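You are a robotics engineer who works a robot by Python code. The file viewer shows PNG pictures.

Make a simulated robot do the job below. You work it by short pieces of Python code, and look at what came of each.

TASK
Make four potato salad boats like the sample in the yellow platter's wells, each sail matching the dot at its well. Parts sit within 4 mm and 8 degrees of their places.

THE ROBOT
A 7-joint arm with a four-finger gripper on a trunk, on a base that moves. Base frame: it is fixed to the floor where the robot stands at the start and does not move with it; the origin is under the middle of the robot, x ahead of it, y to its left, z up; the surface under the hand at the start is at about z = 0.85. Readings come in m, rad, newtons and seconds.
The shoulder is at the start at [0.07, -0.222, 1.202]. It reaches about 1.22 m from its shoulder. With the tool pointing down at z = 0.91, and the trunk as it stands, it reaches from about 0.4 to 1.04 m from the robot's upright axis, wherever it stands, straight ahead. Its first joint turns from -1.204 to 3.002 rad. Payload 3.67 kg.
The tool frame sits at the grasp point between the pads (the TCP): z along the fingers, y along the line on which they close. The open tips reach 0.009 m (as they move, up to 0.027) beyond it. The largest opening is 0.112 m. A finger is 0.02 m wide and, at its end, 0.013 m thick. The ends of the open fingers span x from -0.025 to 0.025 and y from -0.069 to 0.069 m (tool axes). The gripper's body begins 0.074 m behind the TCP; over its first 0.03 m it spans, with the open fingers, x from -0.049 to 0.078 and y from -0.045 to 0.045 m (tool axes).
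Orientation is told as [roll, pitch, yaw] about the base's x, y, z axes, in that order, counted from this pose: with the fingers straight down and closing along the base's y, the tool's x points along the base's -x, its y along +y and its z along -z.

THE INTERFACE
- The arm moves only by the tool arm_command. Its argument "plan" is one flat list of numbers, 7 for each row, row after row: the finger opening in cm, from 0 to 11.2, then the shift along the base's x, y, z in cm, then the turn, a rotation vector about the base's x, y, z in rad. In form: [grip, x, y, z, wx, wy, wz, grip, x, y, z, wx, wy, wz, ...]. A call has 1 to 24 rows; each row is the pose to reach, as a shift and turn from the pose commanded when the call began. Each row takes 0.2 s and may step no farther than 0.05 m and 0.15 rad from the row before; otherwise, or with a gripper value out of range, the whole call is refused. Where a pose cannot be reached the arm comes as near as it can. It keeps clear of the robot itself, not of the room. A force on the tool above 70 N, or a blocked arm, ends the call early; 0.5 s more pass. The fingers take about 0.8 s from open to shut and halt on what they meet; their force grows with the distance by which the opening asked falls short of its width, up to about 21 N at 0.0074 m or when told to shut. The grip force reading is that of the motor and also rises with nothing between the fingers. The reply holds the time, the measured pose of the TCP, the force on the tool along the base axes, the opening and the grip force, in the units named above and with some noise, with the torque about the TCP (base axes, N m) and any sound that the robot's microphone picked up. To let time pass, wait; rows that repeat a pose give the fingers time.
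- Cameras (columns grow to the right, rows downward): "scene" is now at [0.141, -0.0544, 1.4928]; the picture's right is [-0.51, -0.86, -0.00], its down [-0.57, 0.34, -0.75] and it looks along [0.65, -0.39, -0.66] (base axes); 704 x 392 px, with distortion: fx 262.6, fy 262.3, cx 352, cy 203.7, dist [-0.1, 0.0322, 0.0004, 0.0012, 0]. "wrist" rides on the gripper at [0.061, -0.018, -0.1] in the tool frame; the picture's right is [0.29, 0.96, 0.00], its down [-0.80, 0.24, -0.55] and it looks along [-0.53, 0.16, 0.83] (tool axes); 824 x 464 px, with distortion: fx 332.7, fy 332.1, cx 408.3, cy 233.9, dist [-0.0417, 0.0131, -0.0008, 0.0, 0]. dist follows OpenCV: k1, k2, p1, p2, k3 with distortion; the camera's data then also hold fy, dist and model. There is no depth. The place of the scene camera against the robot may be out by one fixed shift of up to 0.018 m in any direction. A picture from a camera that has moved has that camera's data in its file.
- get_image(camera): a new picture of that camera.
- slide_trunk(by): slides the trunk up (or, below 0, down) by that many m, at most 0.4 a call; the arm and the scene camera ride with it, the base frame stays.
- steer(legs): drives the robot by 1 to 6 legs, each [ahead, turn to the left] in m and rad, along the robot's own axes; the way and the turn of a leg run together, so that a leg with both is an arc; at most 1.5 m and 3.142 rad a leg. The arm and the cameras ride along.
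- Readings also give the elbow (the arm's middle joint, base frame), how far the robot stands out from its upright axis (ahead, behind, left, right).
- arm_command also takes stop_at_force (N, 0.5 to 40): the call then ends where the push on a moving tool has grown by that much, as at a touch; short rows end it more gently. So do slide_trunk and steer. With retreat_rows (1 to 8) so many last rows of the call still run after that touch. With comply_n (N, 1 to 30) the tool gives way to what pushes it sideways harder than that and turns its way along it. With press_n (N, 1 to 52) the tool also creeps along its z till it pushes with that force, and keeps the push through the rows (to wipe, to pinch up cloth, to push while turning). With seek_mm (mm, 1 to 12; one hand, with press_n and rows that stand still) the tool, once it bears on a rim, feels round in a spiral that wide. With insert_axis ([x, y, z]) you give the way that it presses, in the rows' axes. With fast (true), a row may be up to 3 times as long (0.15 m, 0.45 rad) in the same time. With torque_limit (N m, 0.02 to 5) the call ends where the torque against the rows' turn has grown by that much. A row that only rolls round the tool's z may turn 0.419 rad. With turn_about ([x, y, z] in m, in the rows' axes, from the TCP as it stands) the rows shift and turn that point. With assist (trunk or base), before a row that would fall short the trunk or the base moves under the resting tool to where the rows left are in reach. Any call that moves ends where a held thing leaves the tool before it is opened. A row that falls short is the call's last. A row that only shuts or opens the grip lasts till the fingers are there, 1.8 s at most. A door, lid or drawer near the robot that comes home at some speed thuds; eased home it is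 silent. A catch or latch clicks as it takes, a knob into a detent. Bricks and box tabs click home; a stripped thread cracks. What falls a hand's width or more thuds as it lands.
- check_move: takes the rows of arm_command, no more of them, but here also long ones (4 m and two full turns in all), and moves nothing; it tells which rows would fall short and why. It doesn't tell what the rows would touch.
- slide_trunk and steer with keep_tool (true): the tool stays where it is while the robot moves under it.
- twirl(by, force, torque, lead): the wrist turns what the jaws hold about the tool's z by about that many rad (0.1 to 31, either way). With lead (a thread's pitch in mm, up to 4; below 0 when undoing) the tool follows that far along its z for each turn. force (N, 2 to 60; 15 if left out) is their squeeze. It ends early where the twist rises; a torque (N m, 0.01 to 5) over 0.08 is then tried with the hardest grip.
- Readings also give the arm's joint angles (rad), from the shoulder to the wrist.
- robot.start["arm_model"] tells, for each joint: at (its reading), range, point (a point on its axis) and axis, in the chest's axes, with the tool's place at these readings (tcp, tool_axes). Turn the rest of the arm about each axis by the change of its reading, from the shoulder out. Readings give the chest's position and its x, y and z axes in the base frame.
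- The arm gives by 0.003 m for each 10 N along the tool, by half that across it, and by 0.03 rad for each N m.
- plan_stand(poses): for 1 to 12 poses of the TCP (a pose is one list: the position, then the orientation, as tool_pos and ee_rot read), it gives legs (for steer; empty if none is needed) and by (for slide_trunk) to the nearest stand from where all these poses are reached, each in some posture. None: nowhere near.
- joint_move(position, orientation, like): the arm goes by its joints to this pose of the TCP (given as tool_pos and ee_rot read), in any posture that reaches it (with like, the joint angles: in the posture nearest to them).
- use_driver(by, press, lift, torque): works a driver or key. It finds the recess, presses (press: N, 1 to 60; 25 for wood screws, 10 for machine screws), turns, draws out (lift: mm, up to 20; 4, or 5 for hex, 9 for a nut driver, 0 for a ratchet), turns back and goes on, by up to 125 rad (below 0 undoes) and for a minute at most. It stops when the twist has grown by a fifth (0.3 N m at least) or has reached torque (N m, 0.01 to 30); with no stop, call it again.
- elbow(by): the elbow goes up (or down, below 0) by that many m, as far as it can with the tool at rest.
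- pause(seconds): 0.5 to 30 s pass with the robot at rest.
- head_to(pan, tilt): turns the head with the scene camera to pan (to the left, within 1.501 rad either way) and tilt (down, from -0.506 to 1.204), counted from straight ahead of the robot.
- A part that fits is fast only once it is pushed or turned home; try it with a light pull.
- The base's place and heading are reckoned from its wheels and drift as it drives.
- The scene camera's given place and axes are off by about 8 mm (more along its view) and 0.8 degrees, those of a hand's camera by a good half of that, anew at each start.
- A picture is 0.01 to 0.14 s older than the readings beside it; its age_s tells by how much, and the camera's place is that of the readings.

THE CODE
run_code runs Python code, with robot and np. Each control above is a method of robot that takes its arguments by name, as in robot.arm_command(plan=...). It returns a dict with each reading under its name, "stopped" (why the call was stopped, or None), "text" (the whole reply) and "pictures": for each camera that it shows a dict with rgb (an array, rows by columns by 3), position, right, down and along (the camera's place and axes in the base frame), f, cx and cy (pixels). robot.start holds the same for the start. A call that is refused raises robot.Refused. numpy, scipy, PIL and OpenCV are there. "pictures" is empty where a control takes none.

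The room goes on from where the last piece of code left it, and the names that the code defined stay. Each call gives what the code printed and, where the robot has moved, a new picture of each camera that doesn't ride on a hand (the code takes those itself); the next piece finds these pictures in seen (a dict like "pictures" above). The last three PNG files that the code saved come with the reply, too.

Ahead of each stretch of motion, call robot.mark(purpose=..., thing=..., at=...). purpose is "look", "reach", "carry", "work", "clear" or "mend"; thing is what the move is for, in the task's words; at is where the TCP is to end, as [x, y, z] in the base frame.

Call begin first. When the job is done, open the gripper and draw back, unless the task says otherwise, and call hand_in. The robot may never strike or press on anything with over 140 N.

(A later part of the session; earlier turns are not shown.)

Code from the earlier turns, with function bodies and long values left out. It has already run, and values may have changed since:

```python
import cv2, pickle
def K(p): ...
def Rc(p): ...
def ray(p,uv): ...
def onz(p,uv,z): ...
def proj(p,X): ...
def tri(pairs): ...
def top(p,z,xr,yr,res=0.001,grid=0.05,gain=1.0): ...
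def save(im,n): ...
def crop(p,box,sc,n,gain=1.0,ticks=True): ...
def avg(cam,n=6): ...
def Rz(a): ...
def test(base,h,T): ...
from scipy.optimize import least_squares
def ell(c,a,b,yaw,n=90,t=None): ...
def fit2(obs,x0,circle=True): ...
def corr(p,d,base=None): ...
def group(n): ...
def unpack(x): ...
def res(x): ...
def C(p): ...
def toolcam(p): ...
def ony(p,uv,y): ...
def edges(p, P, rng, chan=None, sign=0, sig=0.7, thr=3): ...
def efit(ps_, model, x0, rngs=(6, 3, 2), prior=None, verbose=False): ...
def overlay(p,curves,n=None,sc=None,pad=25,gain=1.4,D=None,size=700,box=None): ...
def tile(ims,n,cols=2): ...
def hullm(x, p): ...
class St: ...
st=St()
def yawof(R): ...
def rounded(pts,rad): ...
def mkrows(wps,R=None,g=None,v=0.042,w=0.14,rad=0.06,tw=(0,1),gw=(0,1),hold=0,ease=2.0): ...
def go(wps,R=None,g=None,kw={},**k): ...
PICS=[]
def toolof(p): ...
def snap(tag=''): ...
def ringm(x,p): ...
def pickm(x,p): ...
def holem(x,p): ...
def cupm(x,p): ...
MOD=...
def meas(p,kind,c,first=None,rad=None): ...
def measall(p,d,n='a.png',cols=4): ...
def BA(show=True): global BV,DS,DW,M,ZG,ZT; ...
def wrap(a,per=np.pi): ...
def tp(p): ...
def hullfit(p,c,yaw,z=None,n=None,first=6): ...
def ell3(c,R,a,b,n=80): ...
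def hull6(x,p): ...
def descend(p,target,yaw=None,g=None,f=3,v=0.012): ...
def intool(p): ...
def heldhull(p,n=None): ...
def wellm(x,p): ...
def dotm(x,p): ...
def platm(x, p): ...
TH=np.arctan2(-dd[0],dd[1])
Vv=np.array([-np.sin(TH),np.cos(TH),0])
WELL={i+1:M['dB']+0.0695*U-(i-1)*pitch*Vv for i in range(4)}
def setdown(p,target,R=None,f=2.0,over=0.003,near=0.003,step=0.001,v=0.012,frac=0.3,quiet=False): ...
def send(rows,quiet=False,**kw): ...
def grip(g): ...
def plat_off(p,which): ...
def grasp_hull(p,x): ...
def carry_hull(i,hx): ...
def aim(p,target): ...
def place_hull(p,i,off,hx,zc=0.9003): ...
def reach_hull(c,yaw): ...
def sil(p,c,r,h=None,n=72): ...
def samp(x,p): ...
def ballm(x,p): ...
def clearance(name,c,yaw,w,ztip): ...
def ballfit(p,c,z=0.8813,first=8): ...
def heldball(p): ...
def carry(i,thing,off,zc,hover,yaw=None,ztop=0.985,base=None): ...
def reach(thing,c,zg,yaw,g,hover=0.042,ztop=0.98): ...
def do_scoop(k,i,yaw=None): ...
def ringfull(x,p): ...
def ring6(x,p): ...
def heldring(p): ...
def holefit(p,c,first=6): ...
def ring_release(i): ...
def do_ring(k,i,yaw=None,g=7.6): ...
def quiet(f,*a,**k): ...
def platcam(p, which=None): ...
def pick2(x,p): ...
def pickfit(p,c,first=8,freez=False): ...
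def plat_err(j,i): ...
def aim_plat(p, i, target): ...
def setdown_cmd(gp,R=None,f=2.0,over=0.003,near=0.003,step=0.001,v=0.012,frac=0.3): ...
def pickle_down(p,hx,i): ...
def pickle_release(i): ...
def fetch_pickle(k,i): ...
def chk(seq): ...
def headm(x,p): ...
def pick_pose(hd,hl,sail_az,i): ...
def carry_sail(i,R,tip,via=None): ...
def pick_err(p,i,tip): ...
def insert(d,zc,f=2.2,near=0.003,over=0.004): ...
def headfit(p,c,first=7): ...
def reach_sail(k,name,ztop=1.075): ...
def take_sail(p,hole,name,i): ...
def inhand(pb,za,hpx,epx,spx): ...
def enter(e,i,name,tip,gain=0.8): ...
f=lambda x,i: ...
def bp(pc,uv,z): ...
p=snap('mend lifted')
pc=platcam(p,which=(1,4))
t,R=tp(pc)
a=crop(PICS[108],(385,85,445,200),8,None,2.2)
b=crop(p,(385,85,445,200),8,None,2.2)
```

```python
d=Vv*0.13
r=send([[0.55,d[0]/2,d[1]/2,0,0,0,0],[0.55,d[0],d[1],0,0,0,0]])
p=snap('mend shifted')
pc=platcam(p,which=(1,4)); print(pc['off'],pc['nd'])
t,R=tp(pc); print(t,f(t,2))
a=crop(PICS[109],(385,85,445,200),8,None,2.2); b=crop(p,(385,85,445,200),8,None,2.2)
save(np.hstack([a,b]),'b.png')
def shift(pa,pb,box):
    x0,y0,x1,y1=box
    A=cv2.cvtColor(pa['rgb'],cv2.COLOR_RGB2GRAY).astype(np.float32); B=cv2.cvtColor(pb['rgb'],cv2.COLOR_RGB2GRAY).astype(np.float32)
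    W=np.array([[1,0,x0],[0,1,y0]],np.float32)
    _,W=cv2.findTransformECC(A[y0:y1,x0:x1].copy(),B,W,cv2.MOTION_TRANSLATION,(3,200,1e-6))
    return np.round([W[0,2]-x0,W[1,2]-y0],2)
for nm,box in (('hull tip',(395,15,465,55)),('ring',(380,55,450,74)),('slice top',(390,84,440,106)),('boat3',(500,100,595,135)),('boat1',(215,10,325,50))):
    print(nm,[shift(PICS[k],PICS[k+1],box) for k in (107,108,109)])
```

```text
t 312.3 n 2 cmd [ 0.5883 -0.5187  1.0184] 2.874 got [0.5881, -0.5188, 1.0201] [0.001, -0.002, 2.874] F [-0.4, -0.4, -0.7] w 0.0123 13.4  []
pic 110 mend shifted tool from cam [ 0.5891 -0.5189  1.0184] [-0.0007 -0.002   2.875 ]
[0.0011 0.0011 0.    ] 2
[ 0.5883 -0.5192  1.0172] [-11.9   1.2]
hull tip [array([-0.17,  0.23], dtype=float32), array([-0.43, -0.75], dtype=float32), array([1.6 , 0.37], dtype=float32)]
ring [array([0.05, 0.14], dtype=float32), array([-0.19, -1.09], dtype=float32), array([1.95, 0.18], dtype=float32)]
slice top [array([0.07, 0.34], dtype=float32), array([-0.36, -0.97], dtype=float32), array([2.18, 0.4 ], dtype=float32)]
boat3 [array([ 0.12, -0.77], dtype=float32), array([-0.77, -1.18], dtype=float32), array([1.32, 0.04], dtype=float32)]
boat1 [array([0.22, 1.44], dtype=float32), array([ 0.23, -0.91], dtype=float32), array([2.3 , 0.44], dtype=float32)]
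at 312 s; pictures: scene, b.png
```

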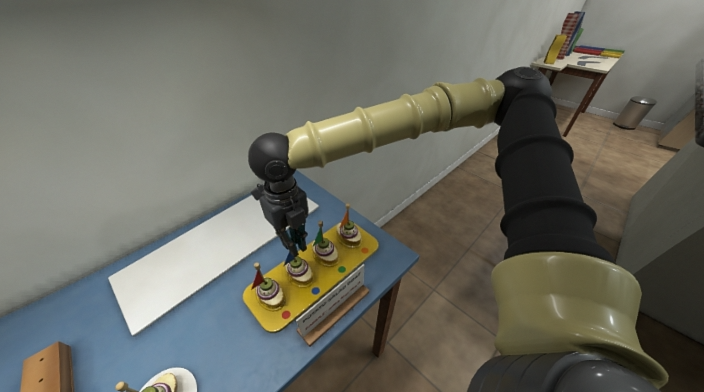

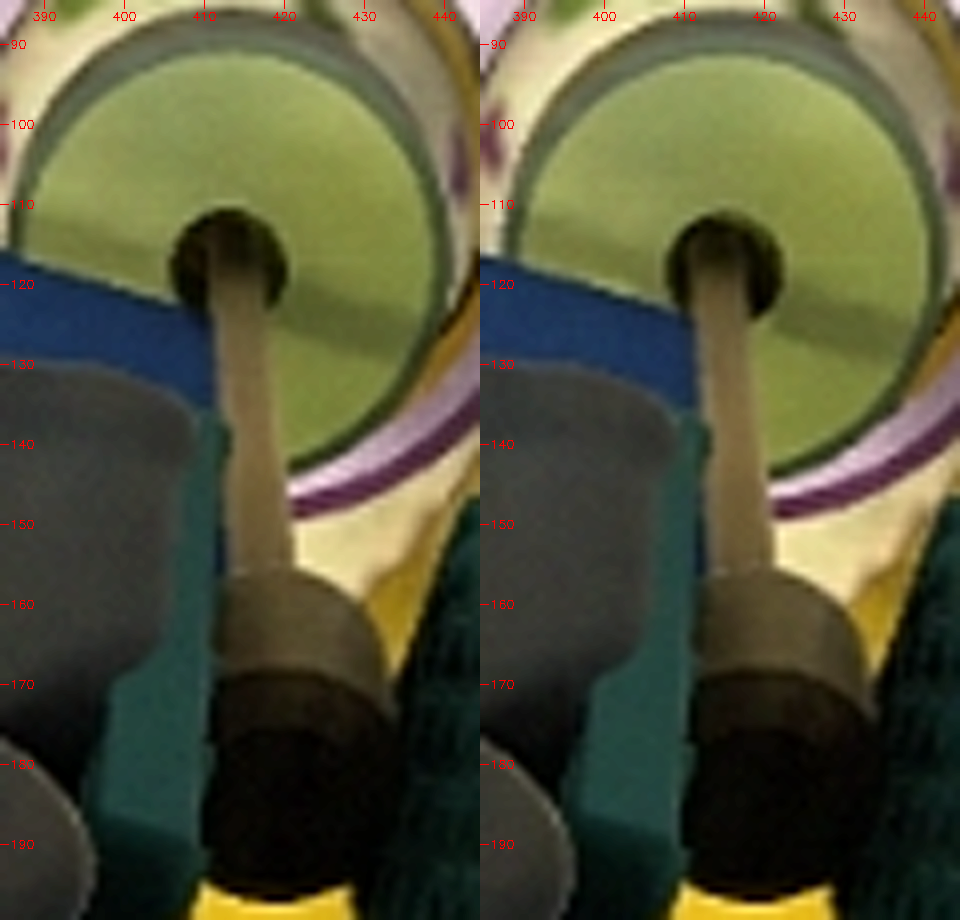

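```python
r=send([[0.55,0,0,-0.09,0,0,0],[0.55,0,0,-0.18,0,0,0]])
p=snap('mend down')
robot.mark(purpose='clear',thing='blue sail',at=[0.575,-0.55,1.16])
r=grip(3.2)
p=snap('mend open'); save(p['rgb'],'a.png')
pc=platcam(p,which=(1,4)); print(pc['off'],pc['nd'])
x,q,ov=headfit(pc,[0.6005,-0.522,1.0035],10); print(f(x,2)); save(ov,'c.png')
a=crop(PICS[-2],(385,85,445,200),8,None,2.2); b=crop(p,(385,85,445,200),8,None,2.2)
save(np.hstack([a,b]),'b.png')
```

```text
t 313.0 n 2 cmd [ 0.5883 -0.5187  1.0166] 2.874 got [0.5884, -0.5187, 1.0166] [0.001, -0.002, 2.874] F [0.2, -0.1, 0.7] w 0.0123 13.7  []
pic 111 mend down tool from cam [ 0.5895 -0.5209  1.0163] [-0.0004 -0.0006  2.8747]
t 313.6 n 1 cmd [ 0.5883 -0.5187  1.0166] 2.874 got [0.5884, -0.5192, 1.0164] [0.001, -0.002, 2.874] F [0.3, -0.1, -0.7] w 0.0318 0.1  []
pic 112 mend open tool from cam [ 0.5895 -0.5214  1.0161] [-0.0005 -0.0009  2.8747]
[ 0.0015 -0.0016  0.    ] 2
head [ 0.5998 -0.5198  1.0035] (29, 0.08)
[-0.6  3.3]
at 314 s; pictures: scene, a.png, c.png, b.png
```

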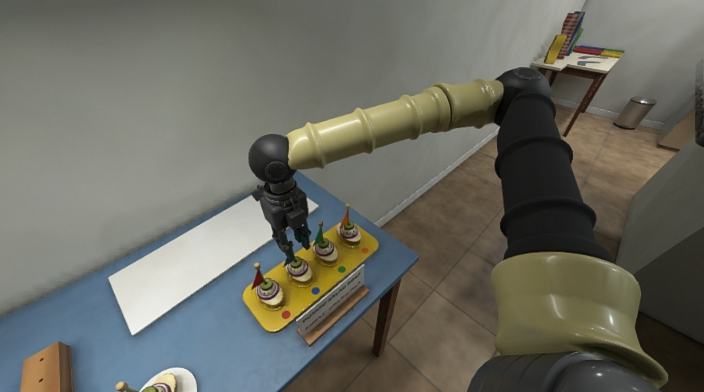

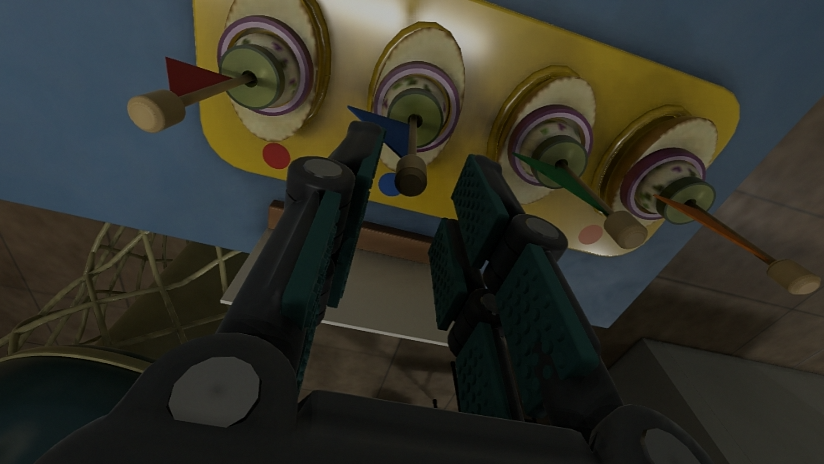

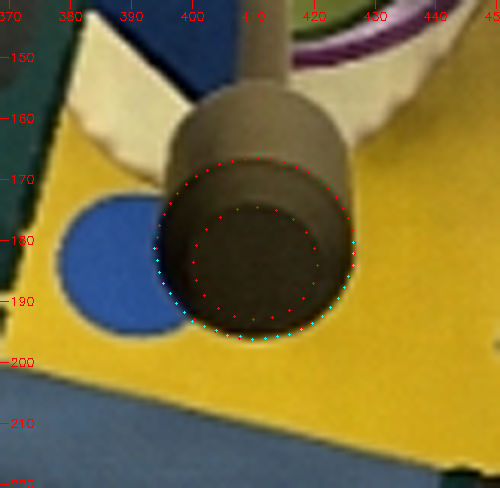

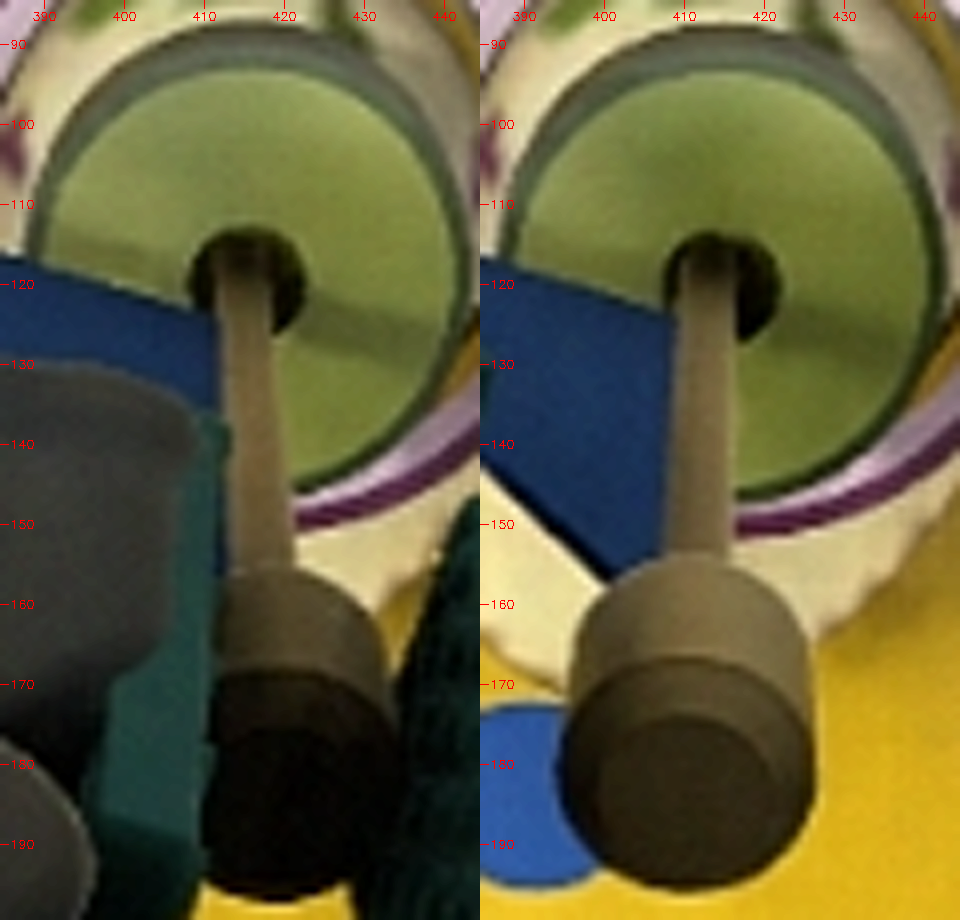

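```python
r=go([[st.p[0],st.p[1],1.12],[0.575,-0.55,1.16]],TH+np.pi,11.2,rad=0.05,gw=(0.25,0.9),tw=(0.3,1),v=0.03,ease=3)
p=snap('final'); save(np.clip(p['rgb']*1.6,0,255).astype(np.uint8),'a.png')
pc=platcam(p); print(pc['off'],pc['nd'])
ovs=[]
for i in (1,2,3,4):
    try:
        x,q,ov=headfit(pc,[*(WELL[i][:2]+Vv[:2]*0.002),1.0035],6); print(i,'head',f(x,i),q); ovs.append(cv2.resize(ov,(300,300)))
    except Exception as e: print(i,e)
save(np.hstack(ovs),'b.png')
```

```text
t 316.5 n 9 cmd [ 0.575 -0.55   1.16 ] 2.899 got [0.5733, -0.5504, 1.1584] [-0.001, 0.002, 2.899] F [-1.2, 0.0, -0.1] w 0.1121 0.1  []
pic 113 final tool from cam [ 0.5744 -0.5496  1.1601] [-0.0021  0.0018  2.8978]
[0.0001 0.0004 0.    ] 4
head [ 0.6231 -0.4316  1.0035] (30, 0.15)
1 head [0.9 1. ] (30, 0.15)
head [ 0.6005 -0.5199  1.0035] (28, 0.14)
2 head [0.2 3.4] (28, 0.14)
head [ 0.58   -0.6125  1.0035] (26, 0.23)
3 head [2.5 2.1] (26, 0.23)
head [ 0.554  -0.7046  1.0035] (29, 0.22)
4 head [-0.7 -0. ] (29, 0.22)
at 316 s; pictures: scene, a.png, b.png
```

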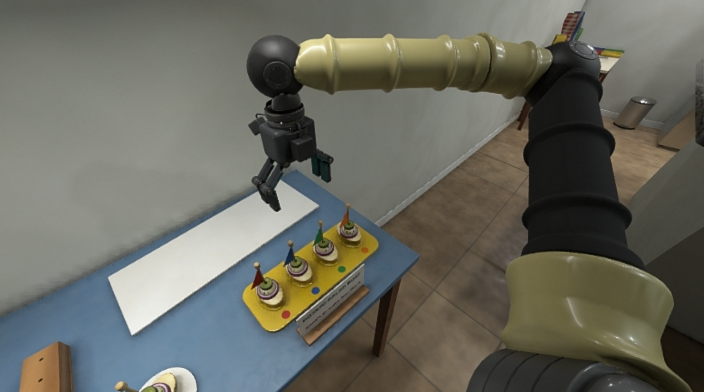

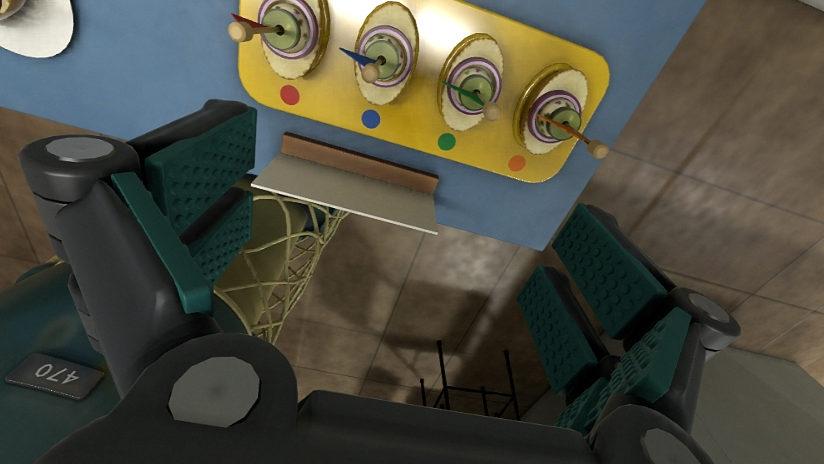

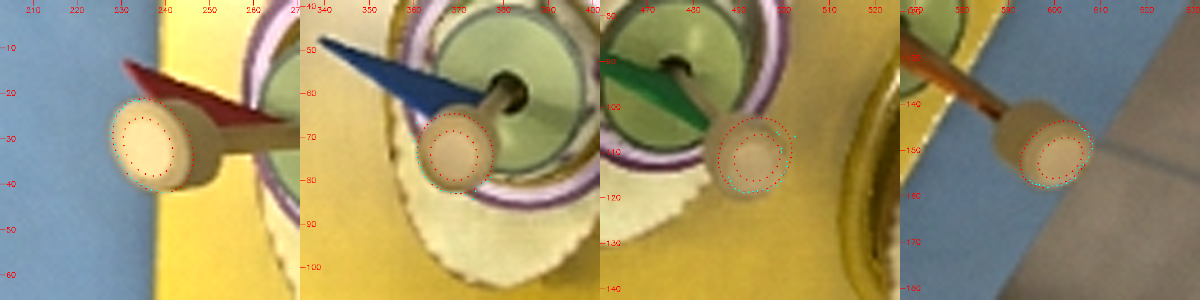

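Request:
hand_in()

```text
Handed in.
```

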